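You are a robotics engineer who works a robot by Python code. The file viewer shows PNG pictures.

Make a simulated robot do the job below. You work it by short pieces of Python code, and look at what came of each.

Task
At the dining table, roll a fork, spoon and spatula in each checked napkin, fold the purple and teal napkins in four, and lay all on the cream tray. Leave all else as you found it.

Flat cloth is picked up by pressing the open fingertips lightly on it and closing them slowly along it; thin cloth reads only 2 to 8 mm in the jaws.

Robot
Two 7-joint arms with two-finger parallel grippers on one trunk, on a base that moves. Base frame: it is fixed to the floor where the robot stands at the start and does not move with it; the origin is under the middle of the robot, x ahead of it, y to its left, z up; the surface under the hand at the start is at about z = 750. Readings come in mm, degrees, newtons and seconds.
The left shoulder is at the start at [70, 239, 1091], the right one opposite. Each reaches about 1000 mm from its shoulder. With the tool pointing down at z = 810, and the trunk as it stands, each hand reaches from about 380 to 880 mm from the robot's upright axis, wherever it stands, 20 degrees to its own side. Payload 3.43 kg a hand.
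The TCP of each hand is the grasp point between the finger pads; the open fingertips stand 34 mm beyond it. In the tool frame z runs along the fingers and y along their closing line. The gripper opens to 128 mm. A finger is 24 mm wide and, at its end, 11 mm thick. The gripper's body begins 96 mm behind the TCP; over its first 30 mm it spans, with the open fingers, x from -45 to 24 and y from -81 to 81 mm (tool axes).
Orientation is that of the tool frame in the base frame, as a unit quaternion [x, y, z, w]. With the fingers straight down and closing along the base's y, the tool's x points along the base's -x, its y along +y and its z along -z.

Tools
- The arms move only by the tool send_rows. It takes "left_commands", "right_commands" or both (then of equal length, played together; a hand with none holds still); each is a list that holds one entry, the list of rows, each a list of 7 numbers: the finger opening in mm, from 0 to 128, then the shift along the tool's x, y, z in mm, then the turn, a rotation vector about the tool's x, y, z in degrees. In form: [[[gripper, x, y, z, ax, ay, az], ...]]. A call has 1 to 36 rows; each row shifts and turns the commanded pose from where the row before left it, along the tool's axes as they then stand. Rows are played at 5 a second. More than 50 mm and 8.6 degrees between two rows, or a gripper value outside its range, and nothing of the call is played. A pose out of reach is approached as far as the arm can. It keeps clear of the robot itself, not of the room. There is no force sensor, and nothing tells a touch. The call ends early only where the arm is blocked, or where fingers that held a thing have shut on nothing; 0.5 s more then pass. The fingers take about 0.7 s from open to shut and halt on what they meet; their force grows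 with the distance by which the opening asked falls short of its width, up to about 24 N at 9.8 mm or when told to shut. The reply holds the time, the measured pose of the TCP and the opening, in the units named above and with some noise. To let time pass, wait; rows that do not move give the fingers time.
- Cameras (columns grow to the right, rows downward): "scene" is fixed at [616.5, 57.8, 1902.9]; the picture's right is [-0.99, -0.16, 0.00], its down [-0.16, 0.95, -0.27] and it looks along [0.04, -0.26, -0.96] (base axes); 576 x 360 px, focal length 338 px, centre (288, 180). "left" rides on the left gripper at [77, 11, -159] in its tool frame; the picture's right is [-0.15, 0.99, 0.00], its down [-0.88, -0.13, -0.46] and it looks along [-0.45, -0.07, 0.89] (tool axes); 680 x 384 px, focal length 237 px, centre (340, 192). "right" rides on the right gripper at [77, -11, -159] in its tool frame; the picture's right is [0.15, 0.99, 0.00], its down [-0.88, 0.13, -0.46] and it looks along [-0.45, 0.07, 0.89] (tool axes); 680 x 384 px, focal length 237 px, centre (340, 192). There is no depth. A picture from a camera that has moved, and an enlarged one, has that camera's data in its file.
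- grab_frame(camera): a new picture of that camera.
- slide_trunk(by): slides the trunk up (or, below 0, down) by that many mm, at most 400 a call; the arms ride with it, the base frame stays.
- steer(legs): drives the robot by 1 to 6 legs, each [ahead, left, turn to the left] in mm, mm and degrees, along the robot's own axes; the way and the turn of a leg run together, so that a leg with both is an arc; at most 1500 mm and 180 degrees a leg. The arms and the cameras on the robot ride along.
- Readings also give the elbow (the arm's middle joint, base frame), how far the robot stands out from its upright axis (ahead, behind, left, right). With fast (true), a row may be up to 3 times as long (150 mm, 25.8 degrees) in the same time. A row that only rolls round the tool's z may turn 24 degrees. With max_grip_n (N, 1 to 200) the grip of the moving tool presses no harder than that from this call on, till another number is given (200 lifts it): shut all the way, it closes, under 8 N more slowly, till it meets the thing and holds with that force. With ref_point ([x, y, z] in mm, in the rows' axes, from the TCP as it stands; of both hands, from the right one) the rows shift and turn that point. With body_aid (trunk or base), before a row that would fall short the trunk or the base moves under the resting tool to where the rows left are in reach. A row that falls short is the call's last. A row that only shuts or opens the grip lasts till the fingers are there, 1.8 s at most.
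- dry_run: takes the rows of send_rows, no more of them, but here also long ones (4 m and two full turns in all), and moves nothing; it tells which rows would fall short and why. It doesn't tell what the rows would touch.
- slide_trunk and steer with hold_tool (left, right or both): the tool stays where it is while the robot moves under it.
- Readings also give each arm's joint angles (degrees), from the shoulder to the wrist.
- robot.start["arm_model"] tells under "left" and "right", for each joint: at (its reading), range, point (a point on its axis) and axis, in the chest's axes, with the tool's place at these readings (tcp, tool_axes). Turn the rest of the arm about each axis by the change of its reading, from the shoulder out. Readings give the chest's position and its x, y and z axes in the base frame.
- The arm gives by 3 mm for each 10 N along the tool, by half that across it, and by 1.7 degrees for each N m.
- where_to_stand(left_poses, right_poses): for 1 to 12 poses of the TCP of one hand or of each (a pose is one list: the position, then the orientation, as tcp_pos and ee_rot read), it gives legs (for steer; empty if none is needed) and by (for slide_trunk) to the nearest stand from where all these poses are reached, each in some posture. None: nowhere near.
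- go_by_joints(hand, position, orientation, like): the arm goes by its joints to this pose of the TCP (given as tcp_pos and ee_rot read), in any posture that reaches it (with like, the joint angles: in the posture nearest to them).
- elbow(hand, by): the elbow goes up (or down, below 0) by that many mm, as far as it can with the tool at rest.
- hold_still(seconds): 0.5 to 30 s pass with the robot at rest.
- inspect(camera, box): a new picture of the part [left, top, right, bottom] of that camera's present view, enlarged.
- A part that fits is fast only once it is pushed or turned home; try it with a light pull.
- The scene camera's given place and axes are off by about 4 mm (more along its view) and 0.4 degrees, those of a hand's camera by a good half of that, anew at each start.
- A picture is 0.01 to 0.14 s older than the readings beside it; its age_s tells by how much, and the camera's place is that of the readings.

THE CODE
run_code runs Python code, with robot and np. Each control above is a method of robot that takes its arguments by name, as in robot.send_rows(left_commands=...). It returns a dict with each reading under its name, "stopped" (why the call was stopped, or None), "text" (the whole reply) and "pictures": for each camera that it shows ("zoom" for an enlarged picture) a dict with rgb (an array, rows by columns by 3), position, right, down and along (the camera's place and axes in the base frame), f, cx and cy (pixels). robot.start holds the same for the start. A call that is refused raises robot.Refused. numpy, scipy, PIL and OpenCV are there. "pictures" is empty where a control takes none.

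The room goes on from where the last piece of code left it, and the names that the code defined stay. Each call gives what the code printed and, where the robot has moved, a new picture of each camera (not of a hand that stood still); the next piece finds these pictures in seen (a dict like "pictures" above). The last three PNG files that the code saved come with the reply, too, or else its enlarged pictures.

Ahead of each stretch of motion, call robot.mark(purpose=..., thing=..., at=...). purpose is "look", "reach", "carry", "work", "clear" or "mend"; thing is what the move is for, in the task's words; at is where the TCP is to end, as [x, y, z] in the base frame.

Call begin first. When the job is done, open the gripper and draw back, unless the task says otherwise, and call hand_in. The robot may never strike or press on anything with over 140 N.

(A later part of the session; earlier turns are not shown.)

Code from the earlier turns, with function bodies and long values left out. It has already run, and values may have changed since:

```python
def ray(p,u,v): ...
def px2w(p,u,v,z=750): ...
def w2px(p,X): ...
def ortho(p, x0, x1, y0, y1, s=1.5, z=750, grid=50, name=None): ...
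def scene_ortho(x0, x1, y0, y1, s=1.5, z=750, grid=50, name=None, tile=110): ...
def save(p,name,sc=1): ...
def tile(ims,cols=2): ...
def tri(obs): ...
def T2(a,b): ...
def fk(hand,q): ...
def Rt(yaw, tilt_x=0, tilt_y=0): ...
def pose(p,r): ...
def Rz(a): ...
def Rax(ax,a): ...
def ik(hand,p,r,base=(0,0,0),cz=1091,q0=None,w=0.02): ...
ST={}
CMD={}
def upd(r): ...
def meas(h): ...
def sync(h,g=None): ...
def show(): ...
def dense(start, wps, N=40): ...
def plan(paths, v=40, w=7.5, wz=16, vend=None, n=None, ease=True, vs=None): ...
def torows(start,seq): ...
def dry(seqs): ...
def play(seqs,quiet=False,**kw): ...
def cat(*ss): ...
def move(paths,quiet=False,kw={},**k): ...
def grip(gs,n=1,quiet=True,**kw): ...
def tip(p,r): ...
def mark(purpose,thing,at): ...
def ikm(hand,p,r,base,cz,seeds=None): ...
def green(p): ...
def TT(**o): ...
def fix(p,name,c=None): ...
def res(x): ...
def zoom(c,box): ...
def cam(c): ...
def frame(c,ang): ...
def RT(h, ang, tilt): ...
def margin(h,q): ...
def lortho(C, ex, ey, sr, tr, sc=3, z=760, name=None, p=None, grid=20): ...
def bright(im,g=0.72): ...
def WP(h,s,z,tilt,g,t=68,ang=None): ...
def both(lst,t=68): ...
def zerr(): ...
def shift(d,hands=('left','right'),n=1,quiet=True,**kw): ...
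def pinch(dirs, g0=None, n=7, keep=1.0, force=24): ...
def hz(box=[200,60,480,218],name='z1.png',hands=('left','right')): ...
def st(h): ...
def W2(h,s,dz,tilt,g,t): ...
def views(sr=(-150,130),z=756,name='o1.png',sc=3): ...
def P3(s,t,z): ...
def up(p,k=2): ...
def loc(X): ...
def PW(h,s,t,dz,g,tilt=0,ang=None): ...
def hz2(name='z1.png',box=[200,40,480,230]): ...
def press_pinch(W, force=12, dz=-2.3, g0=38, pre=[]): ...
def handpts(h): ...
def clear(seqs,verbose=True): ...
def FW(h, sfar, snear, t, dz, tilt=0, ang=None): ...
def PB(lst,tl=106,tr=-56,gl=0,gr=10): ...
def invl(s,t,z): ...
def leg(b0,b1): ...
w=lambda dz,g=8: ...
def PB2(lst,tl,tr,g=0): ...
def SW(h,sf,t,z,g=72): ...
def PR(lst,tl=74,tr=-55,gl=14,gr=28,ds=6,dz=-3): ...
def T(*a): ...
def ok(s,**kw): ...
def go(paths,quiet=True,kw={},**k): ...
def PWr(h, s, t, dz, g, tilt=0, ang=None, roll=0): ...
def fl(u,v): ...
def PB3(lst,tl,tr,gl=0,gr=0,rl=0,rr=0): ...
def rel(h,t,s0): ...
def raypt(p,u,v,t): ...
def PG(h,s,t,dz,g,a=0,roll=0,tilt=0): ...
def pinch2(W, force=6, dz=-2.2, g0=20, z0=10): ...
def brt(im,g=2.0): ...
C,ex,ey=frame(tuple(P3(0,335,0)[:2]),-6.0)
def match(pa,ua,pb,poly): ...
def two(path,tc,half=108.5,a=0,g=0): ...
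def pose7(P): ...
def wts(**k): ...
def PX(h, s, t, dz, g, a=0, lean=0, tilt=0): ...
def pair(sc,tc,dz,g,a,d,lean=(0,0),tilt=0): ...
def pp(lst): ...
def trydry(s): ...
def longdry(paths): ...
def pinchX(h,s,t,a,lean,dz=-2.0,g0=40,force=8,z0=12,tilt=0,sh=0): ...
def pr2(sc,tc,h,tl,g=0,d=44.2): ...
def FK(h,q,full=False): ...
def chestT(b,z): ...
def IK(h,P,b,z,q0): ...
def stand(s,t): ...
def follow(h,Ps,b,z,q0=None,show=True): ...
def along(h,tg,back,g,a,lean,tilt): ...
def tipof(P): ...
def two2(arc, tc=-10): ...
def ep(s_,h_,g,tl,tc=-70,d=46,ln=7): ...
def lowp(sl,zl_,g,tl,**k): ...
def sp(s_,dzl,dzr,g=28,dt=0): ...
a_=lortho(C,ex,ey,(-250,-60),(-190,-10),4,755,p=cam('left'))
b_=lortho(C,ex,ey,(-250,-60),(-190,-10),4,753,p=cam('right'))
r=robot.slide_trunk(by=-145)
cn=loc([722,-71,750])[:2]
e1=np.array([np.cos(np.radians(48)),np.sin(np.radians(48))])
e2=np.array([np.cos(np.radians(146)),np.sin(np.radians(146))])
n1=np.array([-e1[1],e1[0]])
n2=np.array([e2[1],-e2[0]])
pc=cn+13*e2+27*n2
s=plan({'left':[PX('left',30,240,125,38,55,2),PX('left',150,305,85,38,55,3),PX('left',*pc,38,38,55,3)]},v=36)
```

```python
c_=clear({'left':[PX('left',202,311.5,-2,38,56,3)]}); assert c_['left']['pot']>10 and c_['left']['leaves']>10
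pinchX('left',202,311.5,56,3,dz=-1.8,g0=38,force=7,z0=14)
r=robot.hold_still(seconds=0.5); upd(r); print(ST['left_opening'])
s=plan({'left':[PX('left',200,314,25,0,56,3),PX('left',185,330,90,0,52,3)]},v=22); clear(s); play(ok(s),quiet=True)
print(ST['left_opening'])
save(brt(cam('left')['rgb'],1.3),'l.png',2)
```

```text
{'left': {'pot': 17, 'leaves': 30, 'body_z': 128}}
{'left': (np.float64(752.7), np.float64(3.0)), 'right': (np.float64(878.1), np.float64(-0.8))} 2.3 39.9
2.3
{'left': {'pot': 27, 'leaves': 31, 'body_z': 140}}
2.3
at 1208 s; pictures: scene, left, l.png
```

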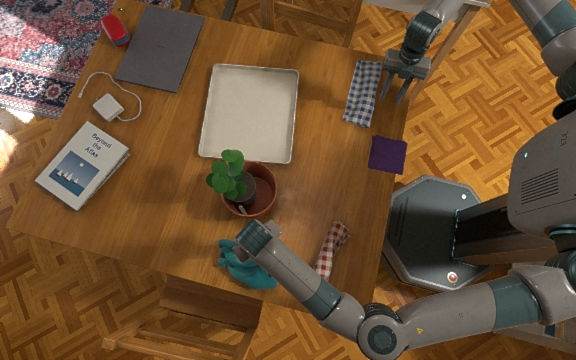

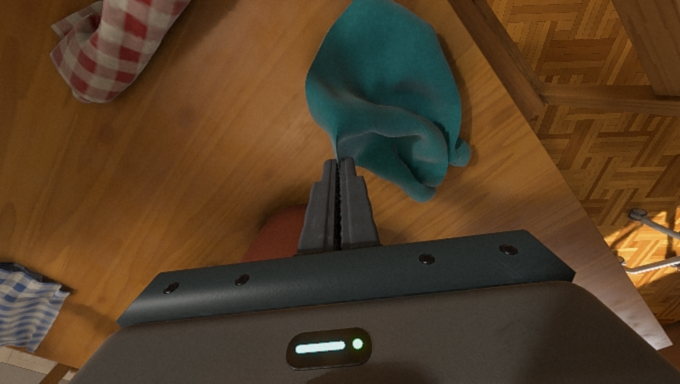

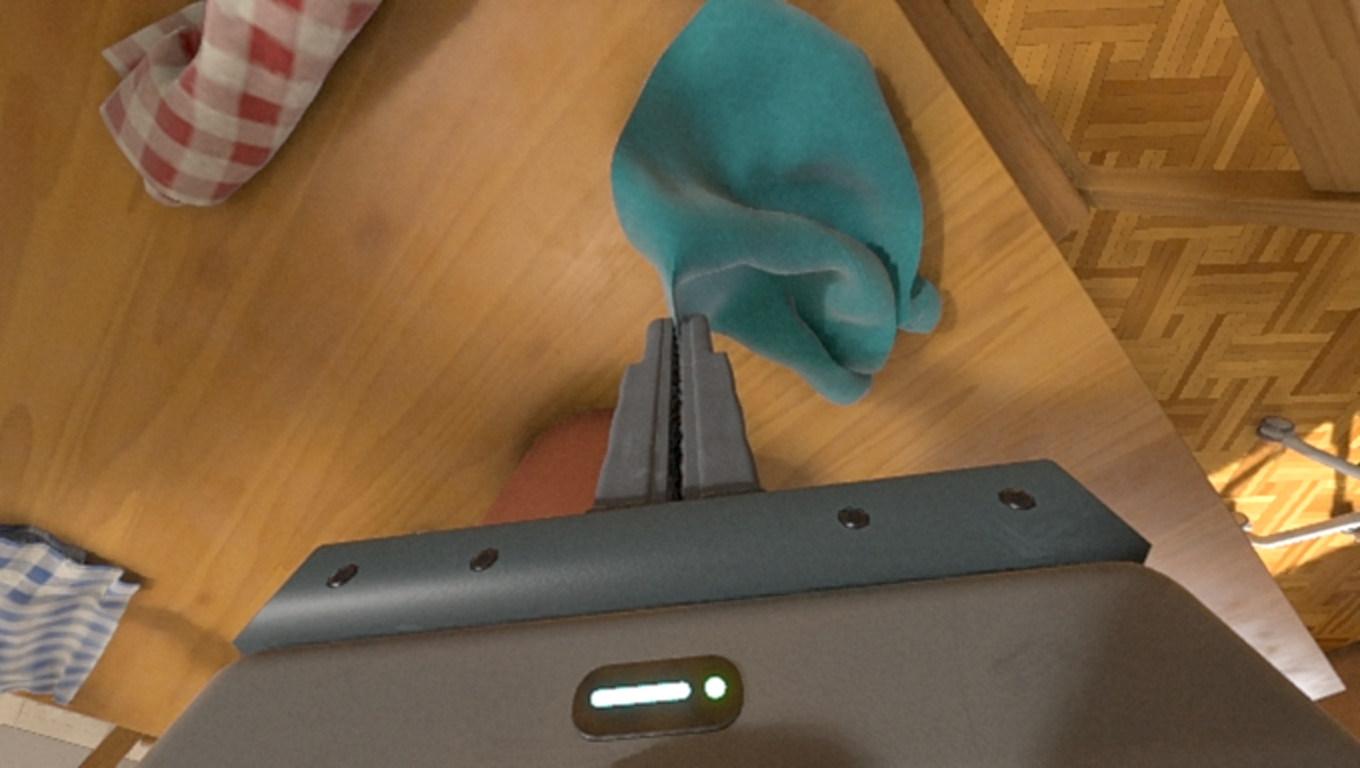

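```python
mark('carry','teal napkin',P3(110,315,750+34+420))
s=plan({'left':[PX('left',165,340,200,0,45,3),PX('left',135,335,330,0,30,2),PX('left',105,310,420,0,15,0)]},v=36); clear(s); play(ok(s),quiet=True)
print(ST['left_opening'])
zL=zoom('left',[250,60,450,200]); zS=zoom('scene',[240,190,380,310]); zR=zoom('right',[200,200,480,384])
save(brt(zL['rgb'],1.3),'l.png',2); save(brt(zS['rgb'],1.3),'z.png',2)
```

```text
{'left': {'pot': 64, 'leaves': 60, 'body_z': 240}}
2.3
at 1211 s; pictures: scene, left, l.png, z.png
```

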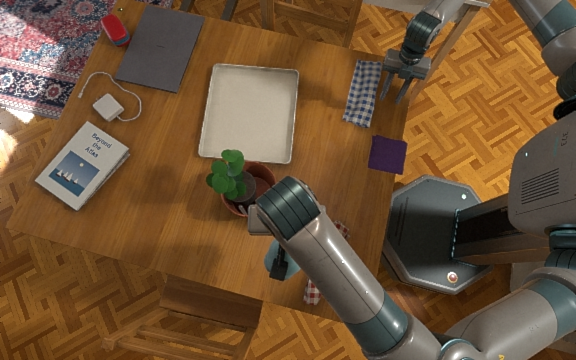

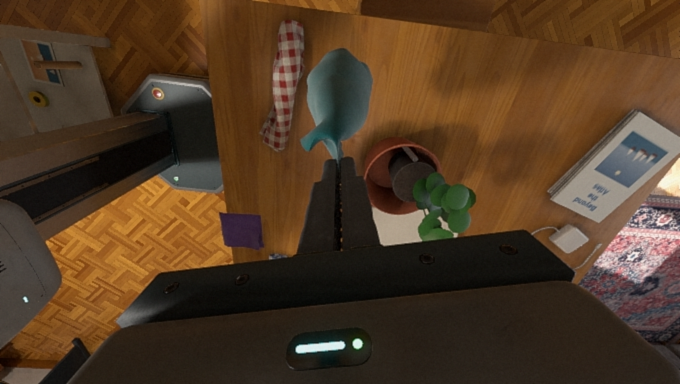

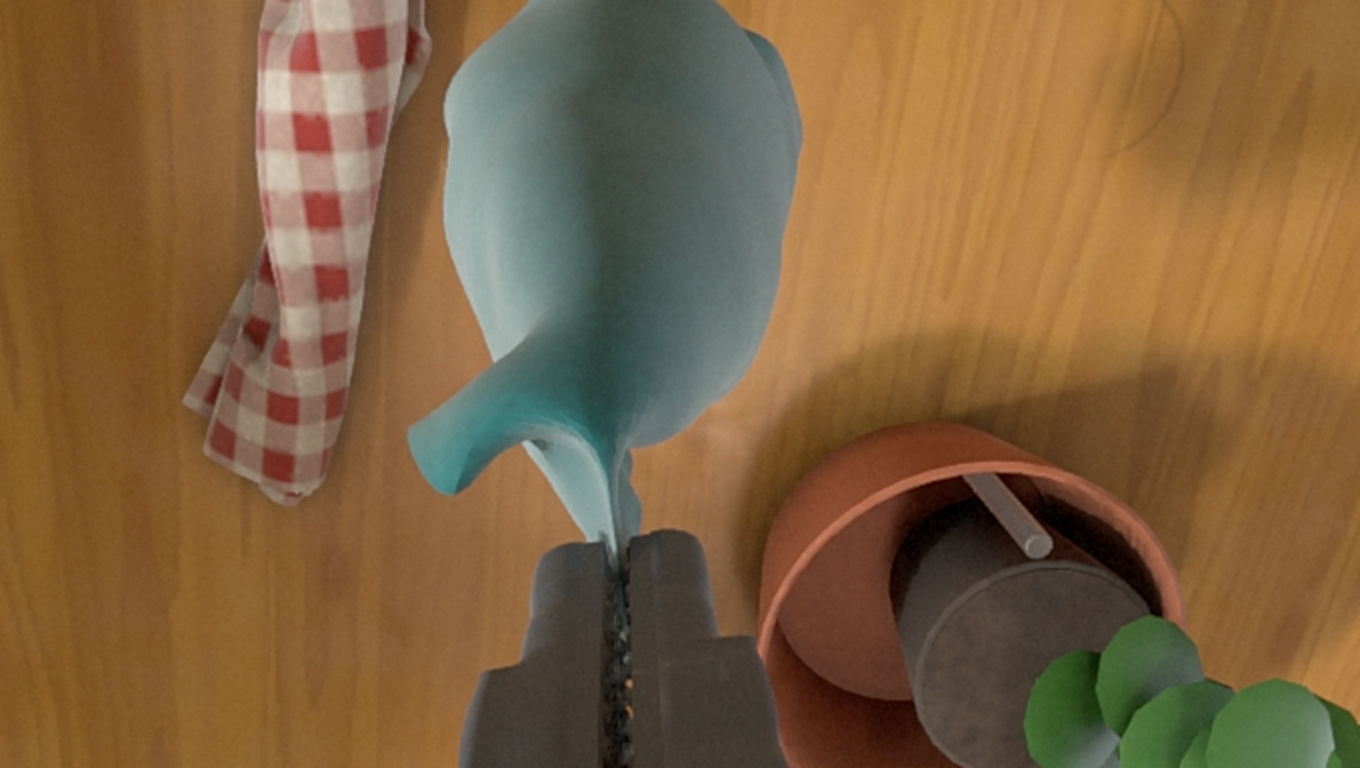

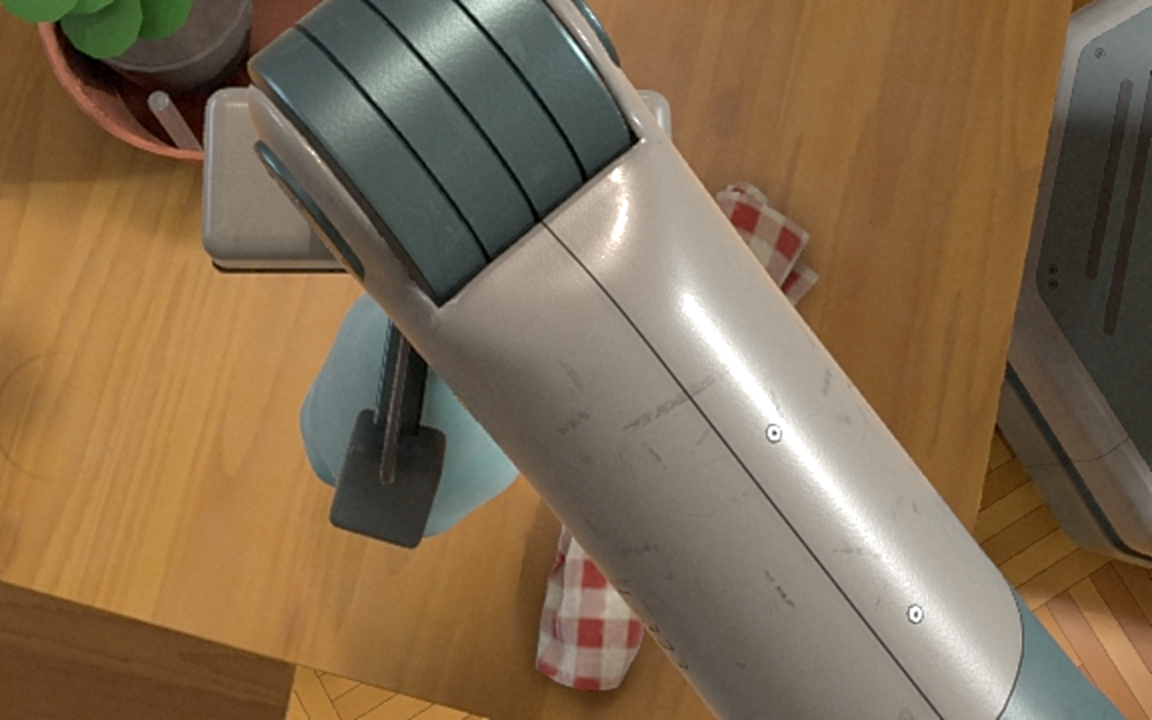

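```python
mark('carry','teal napkin',P3(40,50,750+34+410))
s=plan({'left':[PX('left',65,200,420,0,10,0),PX('left',40,60,410,0,0,0)],'right':[PX('right',-30,-245,190,42,0,42),PX('right',35,-200,240,44,0,66)]},v=32); clear(s); play(ok(s),quiet=True)
robot.hold_still(seconds=1.0)
zR1=zoom('right',[250,70,430,270]); zS=zoom('scene',[300,115,385,225]); zL=zoom('left',[260,40,440,200])
save(brt(zR1['rgb'],1.3),'r.png',2); save(brt(zS['rgb'],1.3),'z.png',2); save(brt(zL['rgb'],1.3),'l.png',2)
```

```text
{'left': {'pot': 310, 'leaves': 186, 'body_z': 542}, 'right': {'pot': 354, 'leaves': 354, 'body_z': 216}}
at 1215 s; pictures: scene, right, left, r.png, z.png, l.png
```

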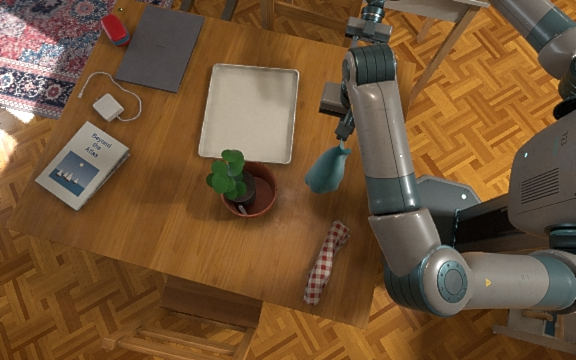

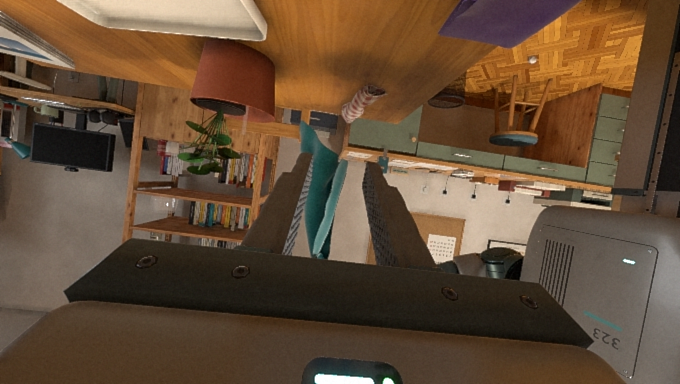

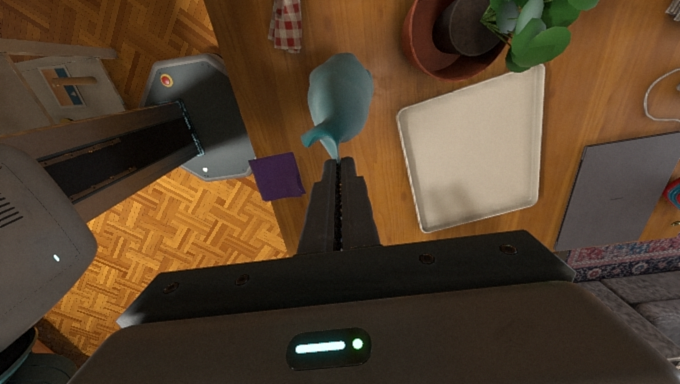

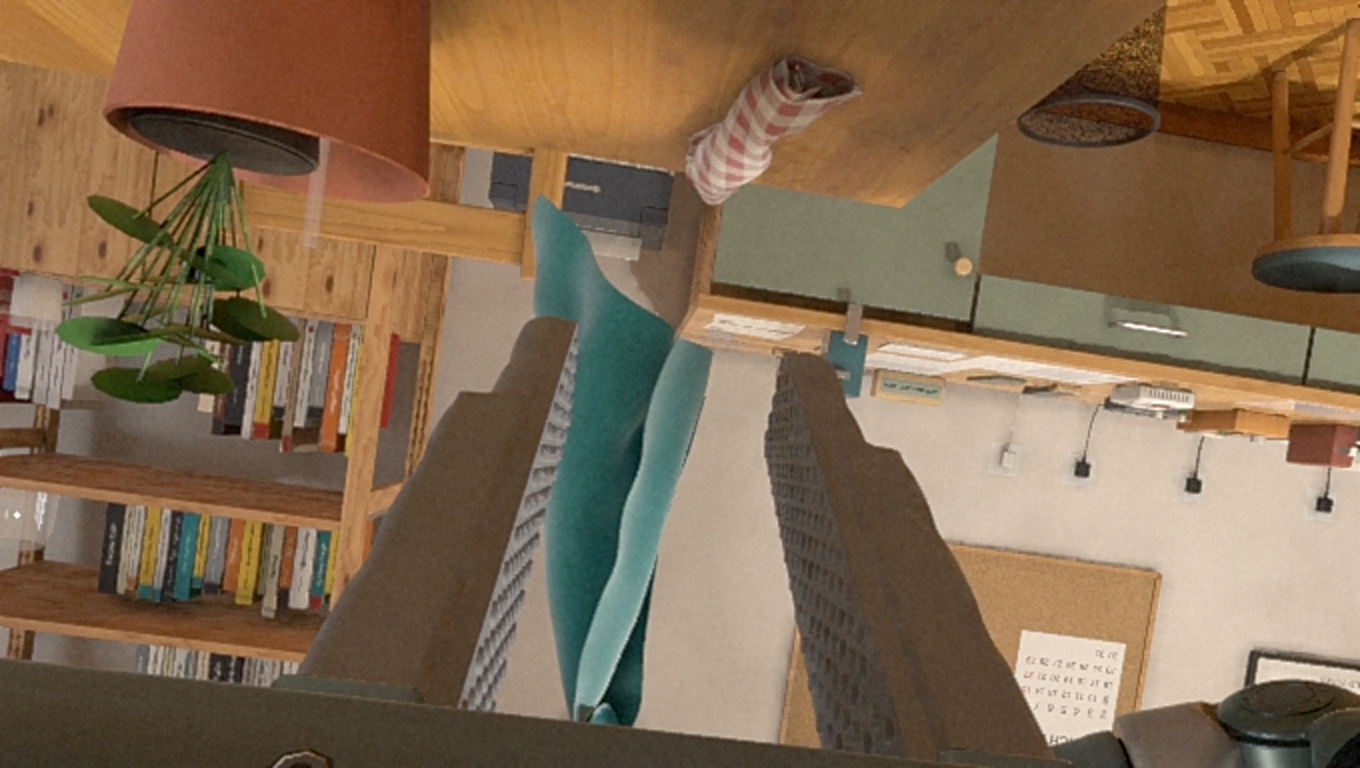

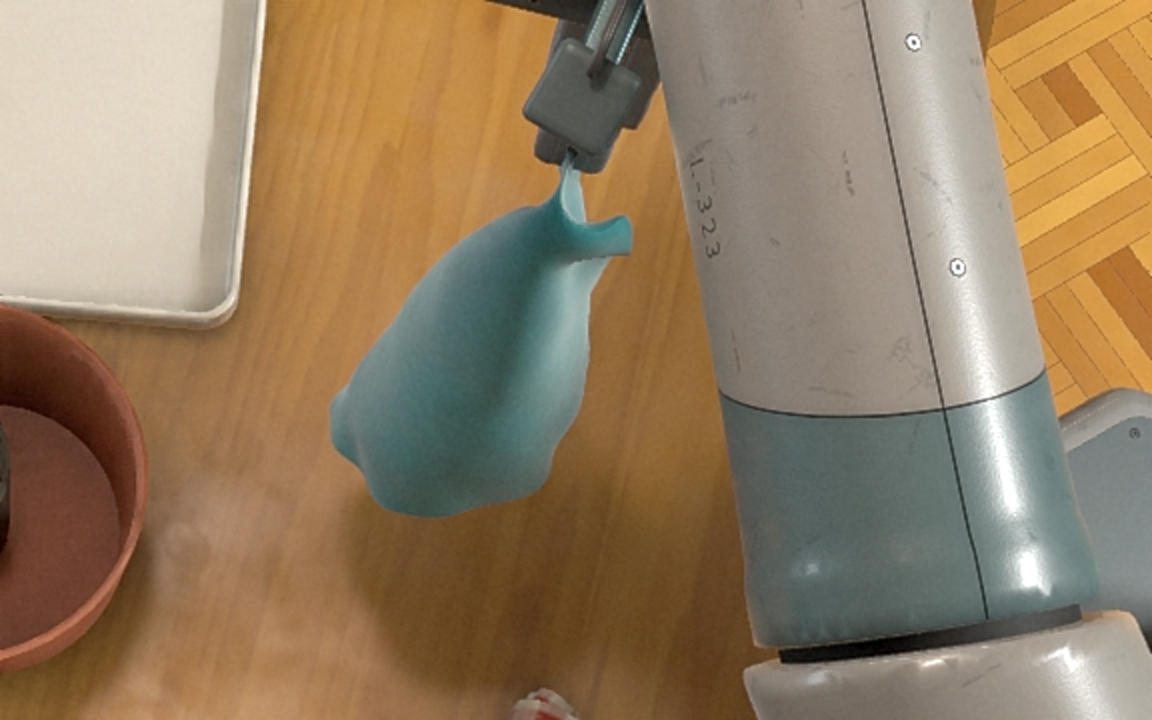

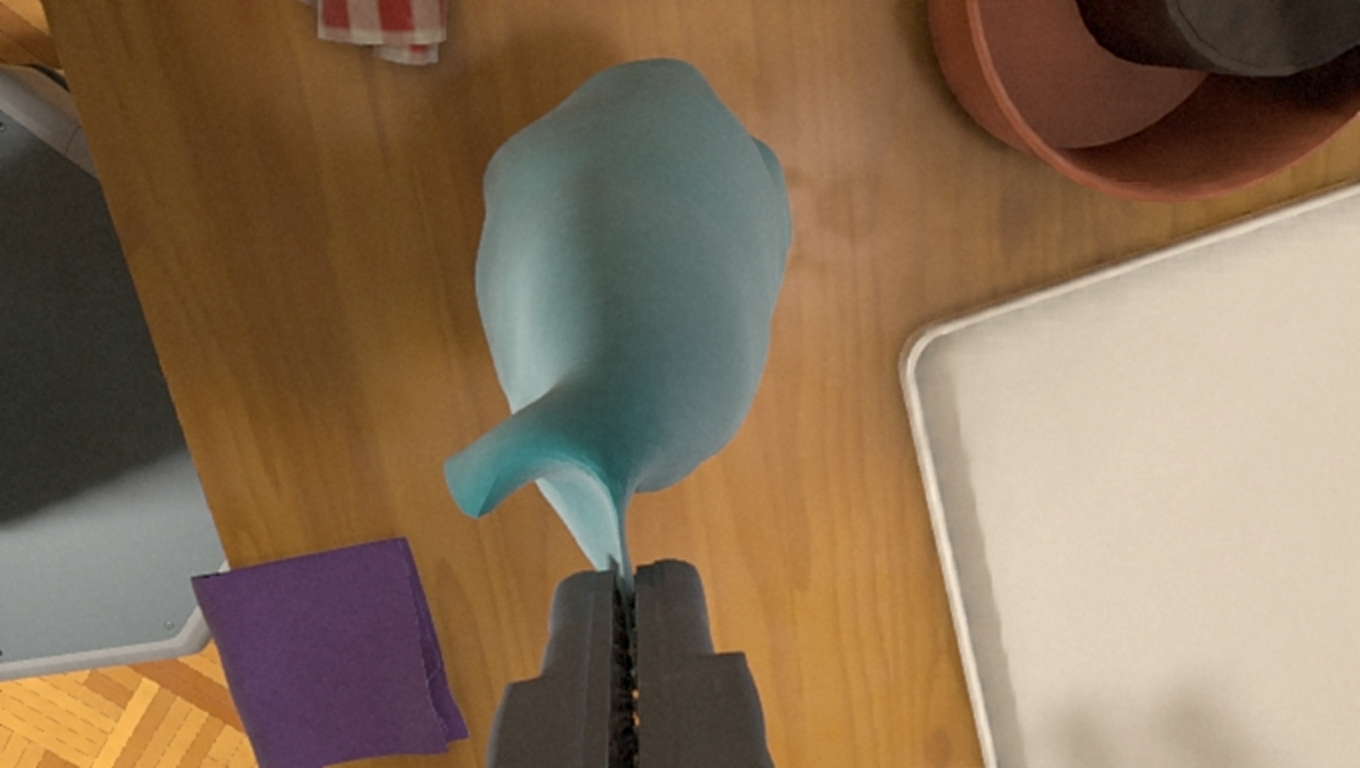

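```python
ims=[zoom('right',[285,110,365,190]) for _ in range(3)]
za=ims[0]; im=np.mean([z['rgb'] for z in ims],0).astype(np.uint8)
save(brt(im,1.4)[::-1,::-1].copy(),'r.png',2)
zb=zoom('right',[285,185,365,265]); save(brt(zb['rgb'],1.4)[::-1,::-1].copy(),'r2.png',2)
for u,v in ((540,197),(700,348),(590,715)):
    for t_ in (30,60,100): print((u,v),t_,raypt(zR1,u/2,v/2,t_))
```

```text
(540, 197) 30 [ 97.54450086  30.         147.41745967]
(540, 197) 60 [101.13513455  60.         140.67903522]
(540, 197) 100 [105.92264615 100.         131.69446929]
(700, 348) 30 [ 13.57928648  30.         205.90041307]
(700, 348) 60 [ 11.3658731   60.         203.20458909]
(700, 348) 100 [  8.41465526 100.         199.61015711]
(590, 715) 30 [ 41.4214651   30.         387.85733737]
(590, 715) 60 [ 41.13262628  60.         397.73918096]
(590, 715) 100 [ 40.74750785 100.         410.91497243]
at 1218 s; pictures: r.png, r2.png
```

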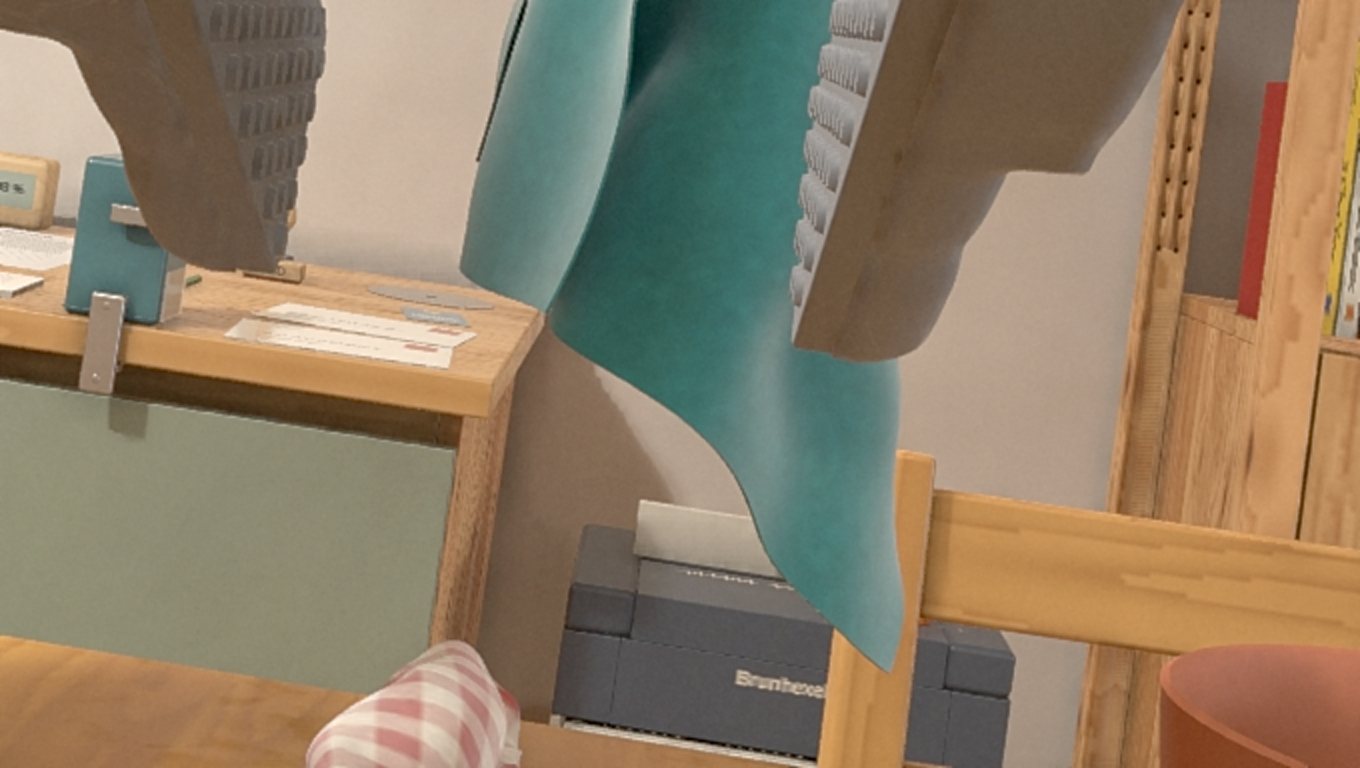

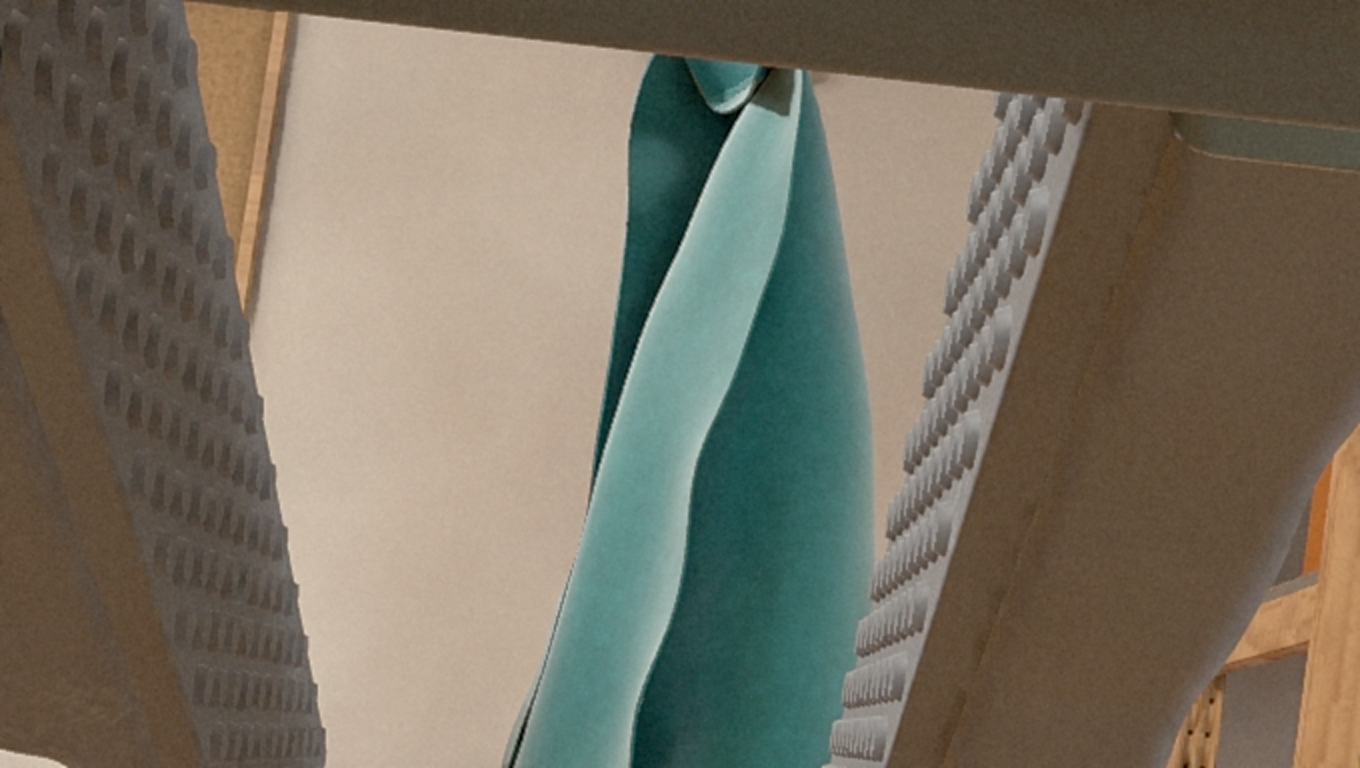

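```python
mark('work','teal napkin',P3(40,60,750+444))
PL0=CMD['left']; za0=za; zR0=zR1
s=plan({'left':[PX('left',40,60,410,0,65,0)],'right':[PX('right',35,-170,238,60,0,66)]},v=20,wz=10); play(ok(s),quiet=True)
robot.hold_still(seconds=1.0)
za1=zoom('right',[270,105,410,195]); zb1=zoom('right',[270,175,410,265]); zS=zoom('scene',[300,115,385,225])
save(brt(za1['rgb'],1.4)[::-1,::-1].copy(),'r.png',2); save(brt(zb1['rgb'],1.4)[::-1,::-1].copy(),'r2.png',2); save(brt(zS['rgb'],1.3),'z.png',2)
```

```text
at 1222 s; pictures: scene, right, left, r.png, r2.png, z.png
```

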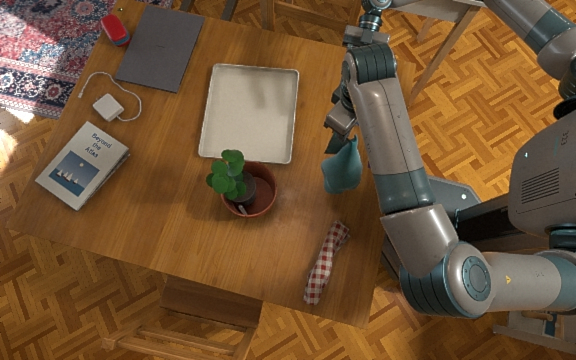

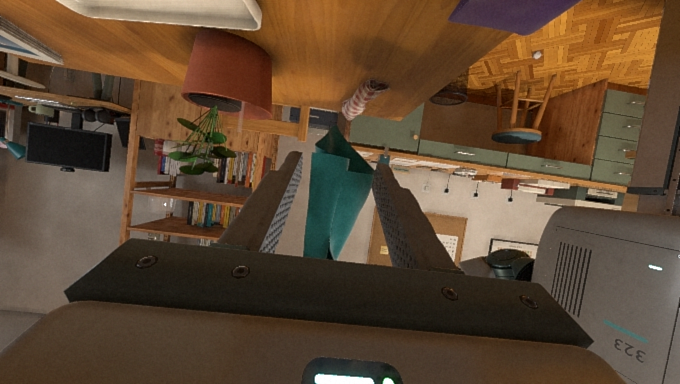

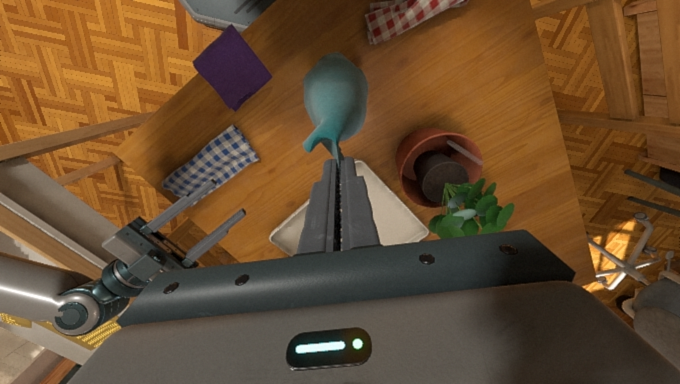

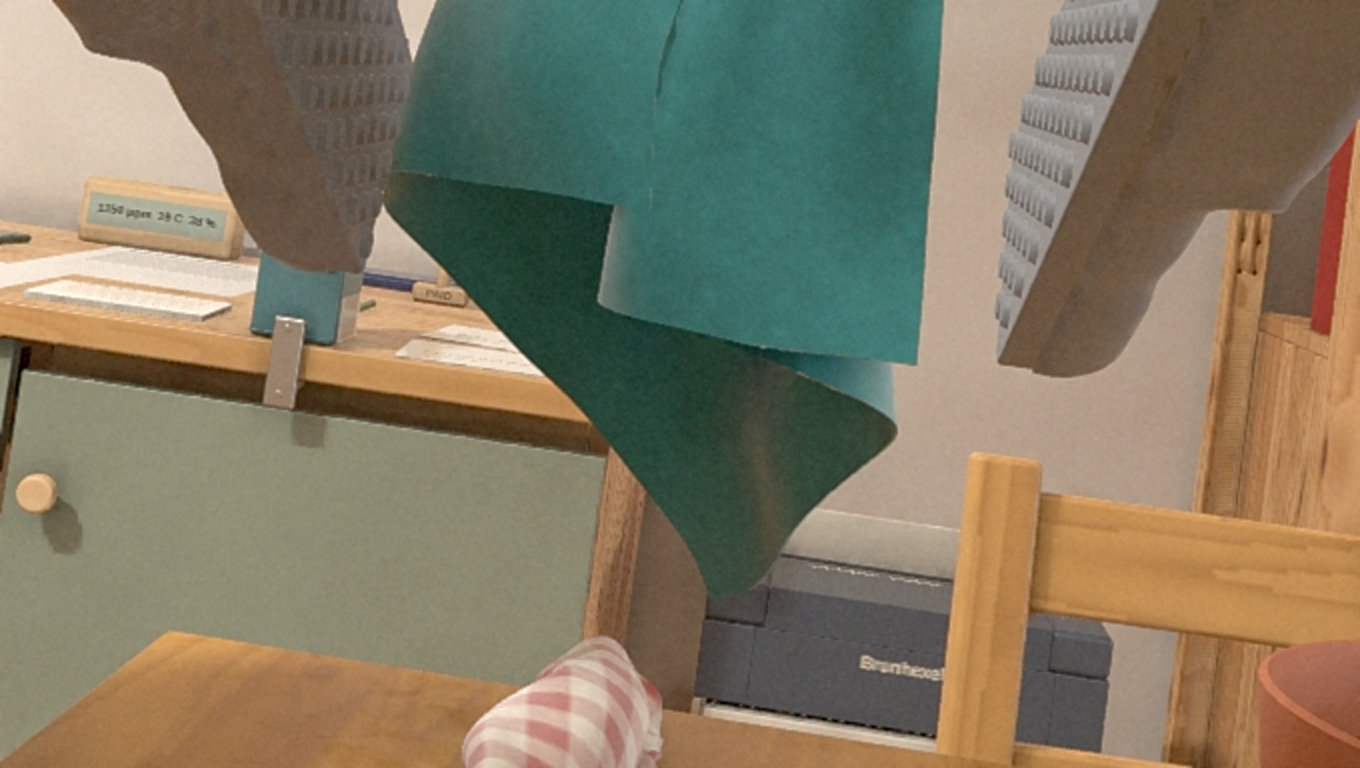

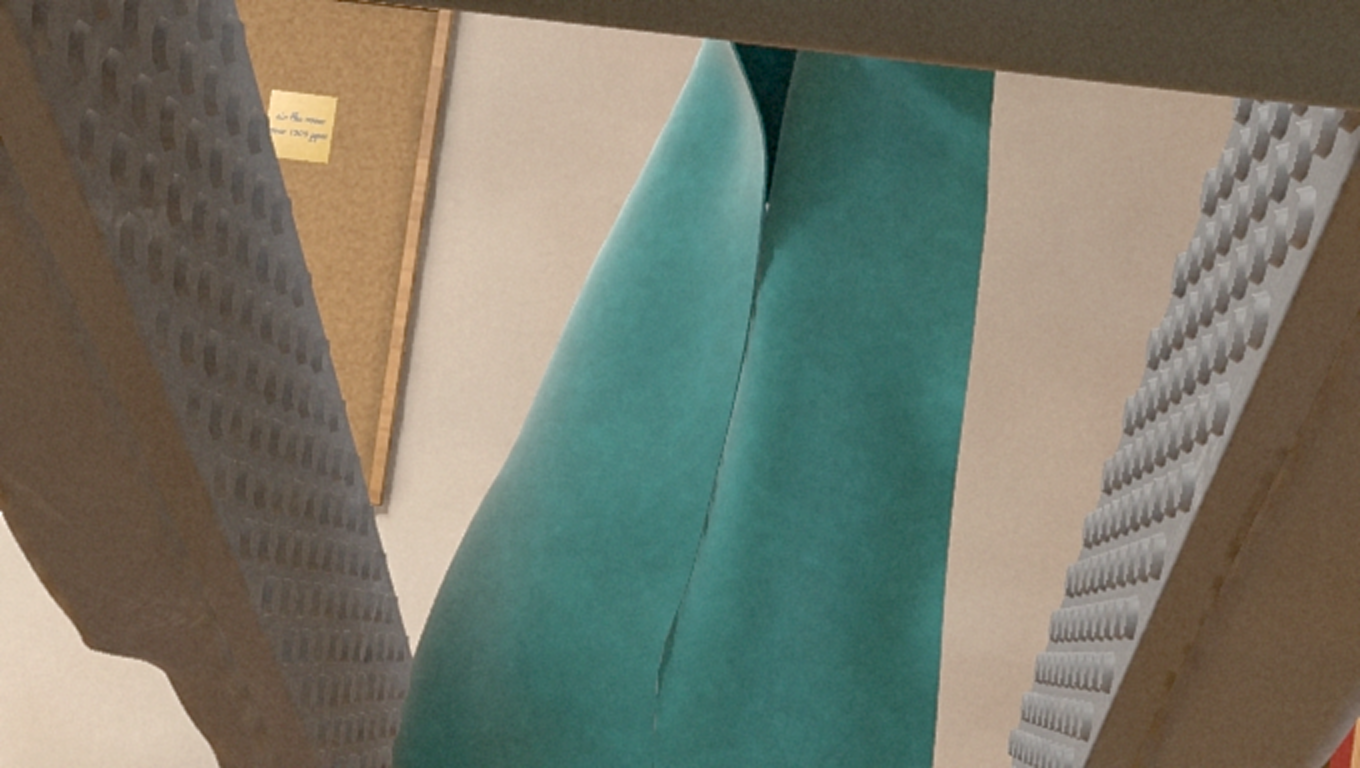

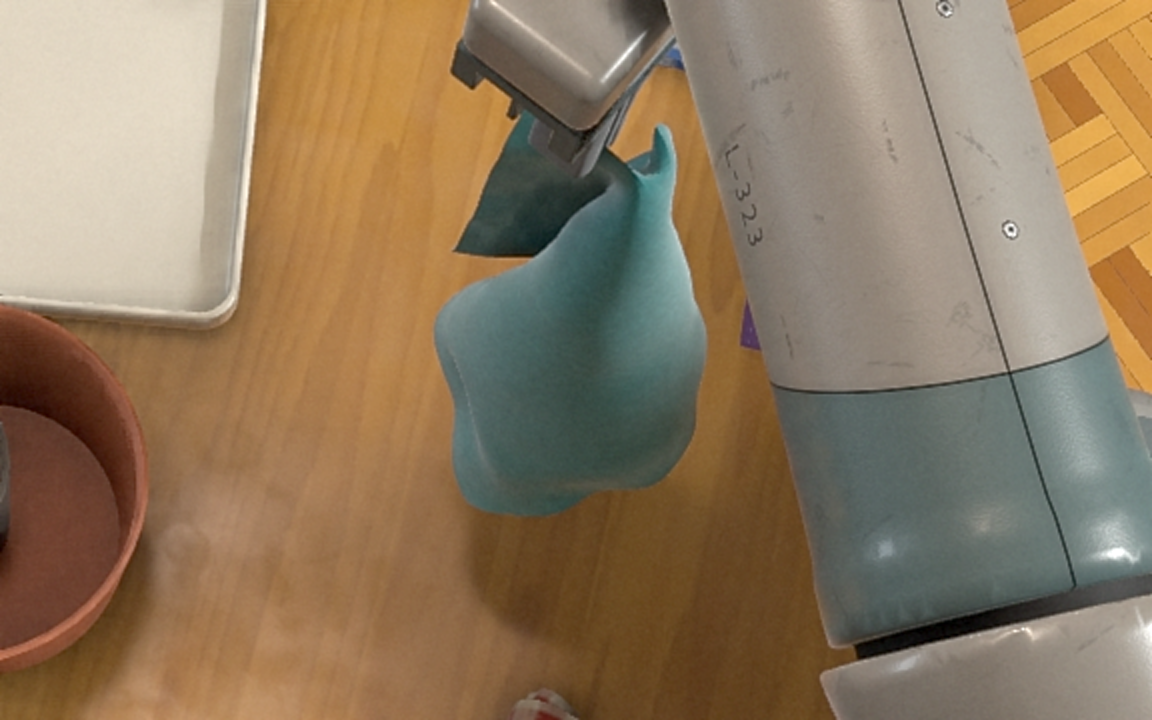

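```python
def fl2(u,v,z): H_,W_=z['rgb'].shape[:2]; return (z,W_-u/2,H_-v/2)
k1=T(fl2(917,365,za1),(zS,455/2,251/2))
# same corner in the earlier view, turned with the hand
def turned(p,da,c=(40,60)):
    Rr=Rz(da); c0=P3(*c,0); q=dict(p); q['position']=c0+Rr.apply(np.array(p['position'])-c0)
    for k in ('right','down','along'): q[k]=Rr.apply(p[k])
    return q
zt=turned(za0,65)
k1b=T(fl2(917,365,za1),fl2(548,312,zt)); k2=T(fl2(598,298,za1),fl2(461,272,zt)); kb=T(fl2(712,598,za1),fl2(892,672,zt))
zt2=turned(zb,65); k3=T(fl2(993,72,zb1),fl2(800,72,zt2)); k4=T(fl2(942,620,zb1),fl2(665,640,zt2))
```

```text
[ 69.6  32.5 202. ] [3.6 3.6]
[ 73.1  29.8 202.7] [0.5 0.5]
[  8.2  35.8 204.4] [1.6 1.6]
[ 37.1 135.  129.1] [1.4 1.4]
[ 66.9  57.1 391.7] [0.9 0.9]
[ 70.4  43.7 274.7] [3.8 3.8]
at 1222 s; pictures: none, as the robot has not moved
```

```python
tg=np.array([15,45,216.5])
mark('reach','teal napkin',along('right',tg,0,36,0,66,-6)[0])
s=plan({'left':[PX('left',40,60,410,0,20,0),PX('left',40,60,410,0,-21,0)],'right':[along('right',tg,170,46,0,66,-3),along('right',tg,75,38,0,66,-6)]},v=24,wz=11); clear(s); play(ok(s),quiet=True)
robot.hold_still(seconds=0.8)
za2=zoom('right',[290,110,400,230]); save(brt(za2['rgb'],1.4)[::-1,::-1].copy(),'r.png',2)
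for nm,k in (('corner',k1b),('bottom',k2),('up',k4)):
    X=P3(40,60,0)+Rz(-86).apply(P3(k[0],k[1],750+k[2])-P3(40,60,0)); uv=w2px(za2,X[None])[0]; H_,W_=za2['rgb'].shape[:2]; print(nm,loc(X),(W_-uv[0])*2,(H_-uv[1])*2)
```

```text
{'left': {'pot': 318, 'leaves': 236, 'body_z': 542}, 'right': {'pot': 233, 'leaves': 245, 'body_z': 219}}
corner [ 12.2  24.9 202.7] 692.8067194460954 615.0053668646415
bottom [ 13.6  90.  204.4] 723.1491829787043 547.1559705418072
up [ 25.9  28.5 274.7] 790.6941556630454 184.3181961619415
at 1226 s; pictures: scene, right, left, r.png
```

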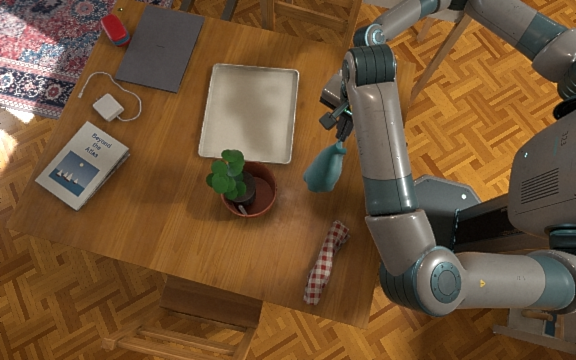

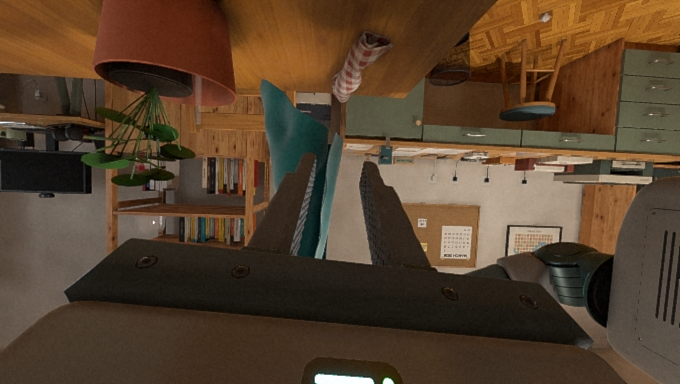

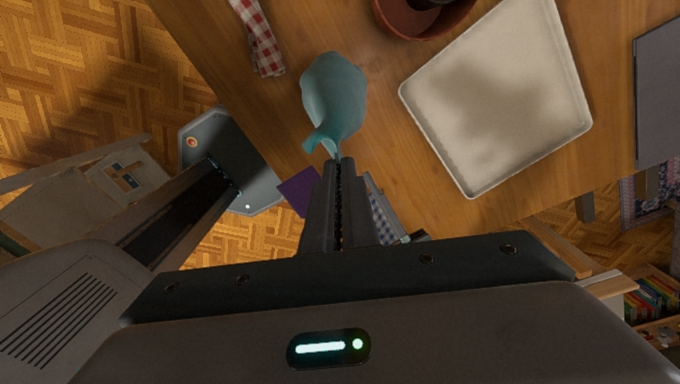

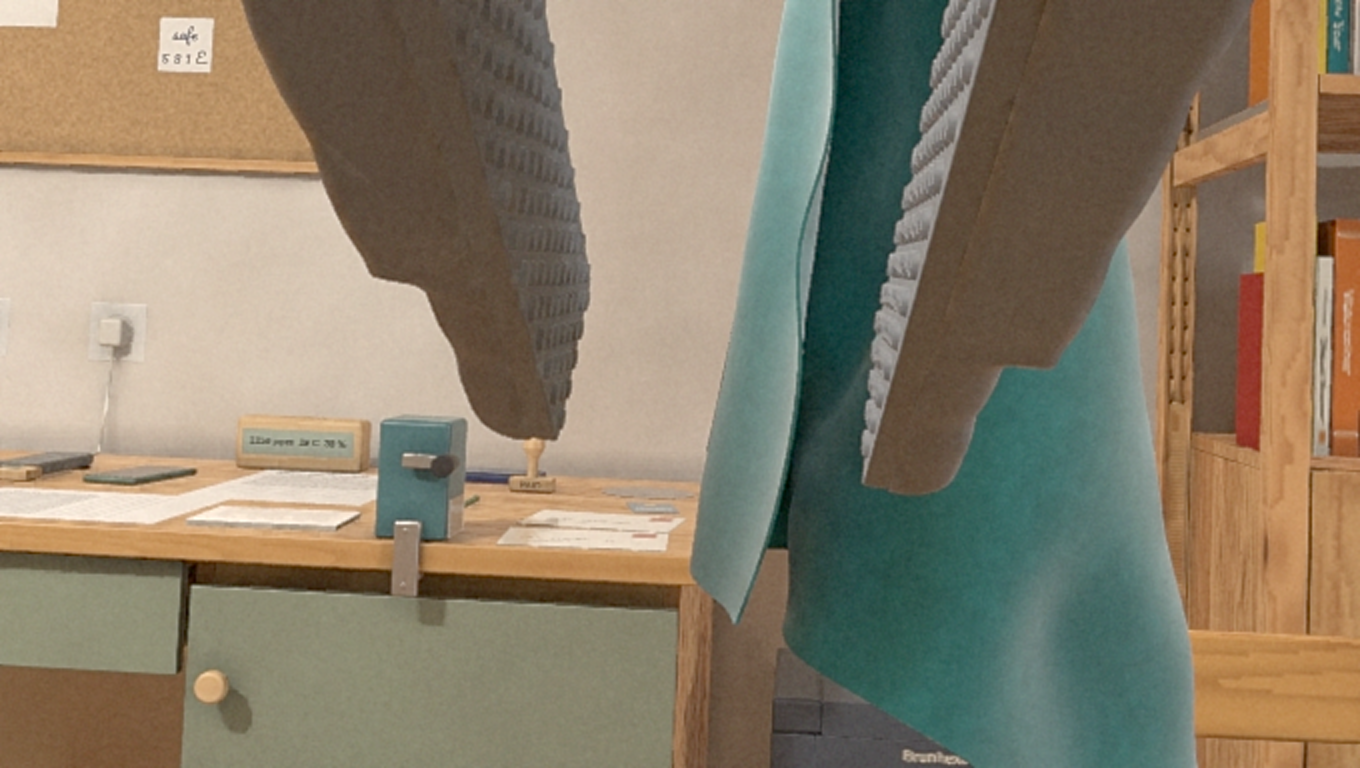

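```python
tg=np.array([19,44,216.5])
s=plan({'right':[along('right',tg,30,34,3,66,-8),along('right',tg,0,30,3,66,-8)]},vs=[20,12]); play(ok(s),quiet=True)
za2=zoom('right',[290,120,400,220]); save(brt(za2['rgb'],1.4)[::-1,::-1].copy(),'r0.png',2)
grip({'right':0},n=3,max_grip_n=8); print(ST['left_opening'],ST['right_opening'])
za2=zoom('right',[290,120,400,220]); save(brt(za2['rgb'],1.4)[::-1,::-1].copy(),'r.png',2)
```

```text
2.3 1.7
at 1232 s; pictures: scene, right, r0.png, r.png
```

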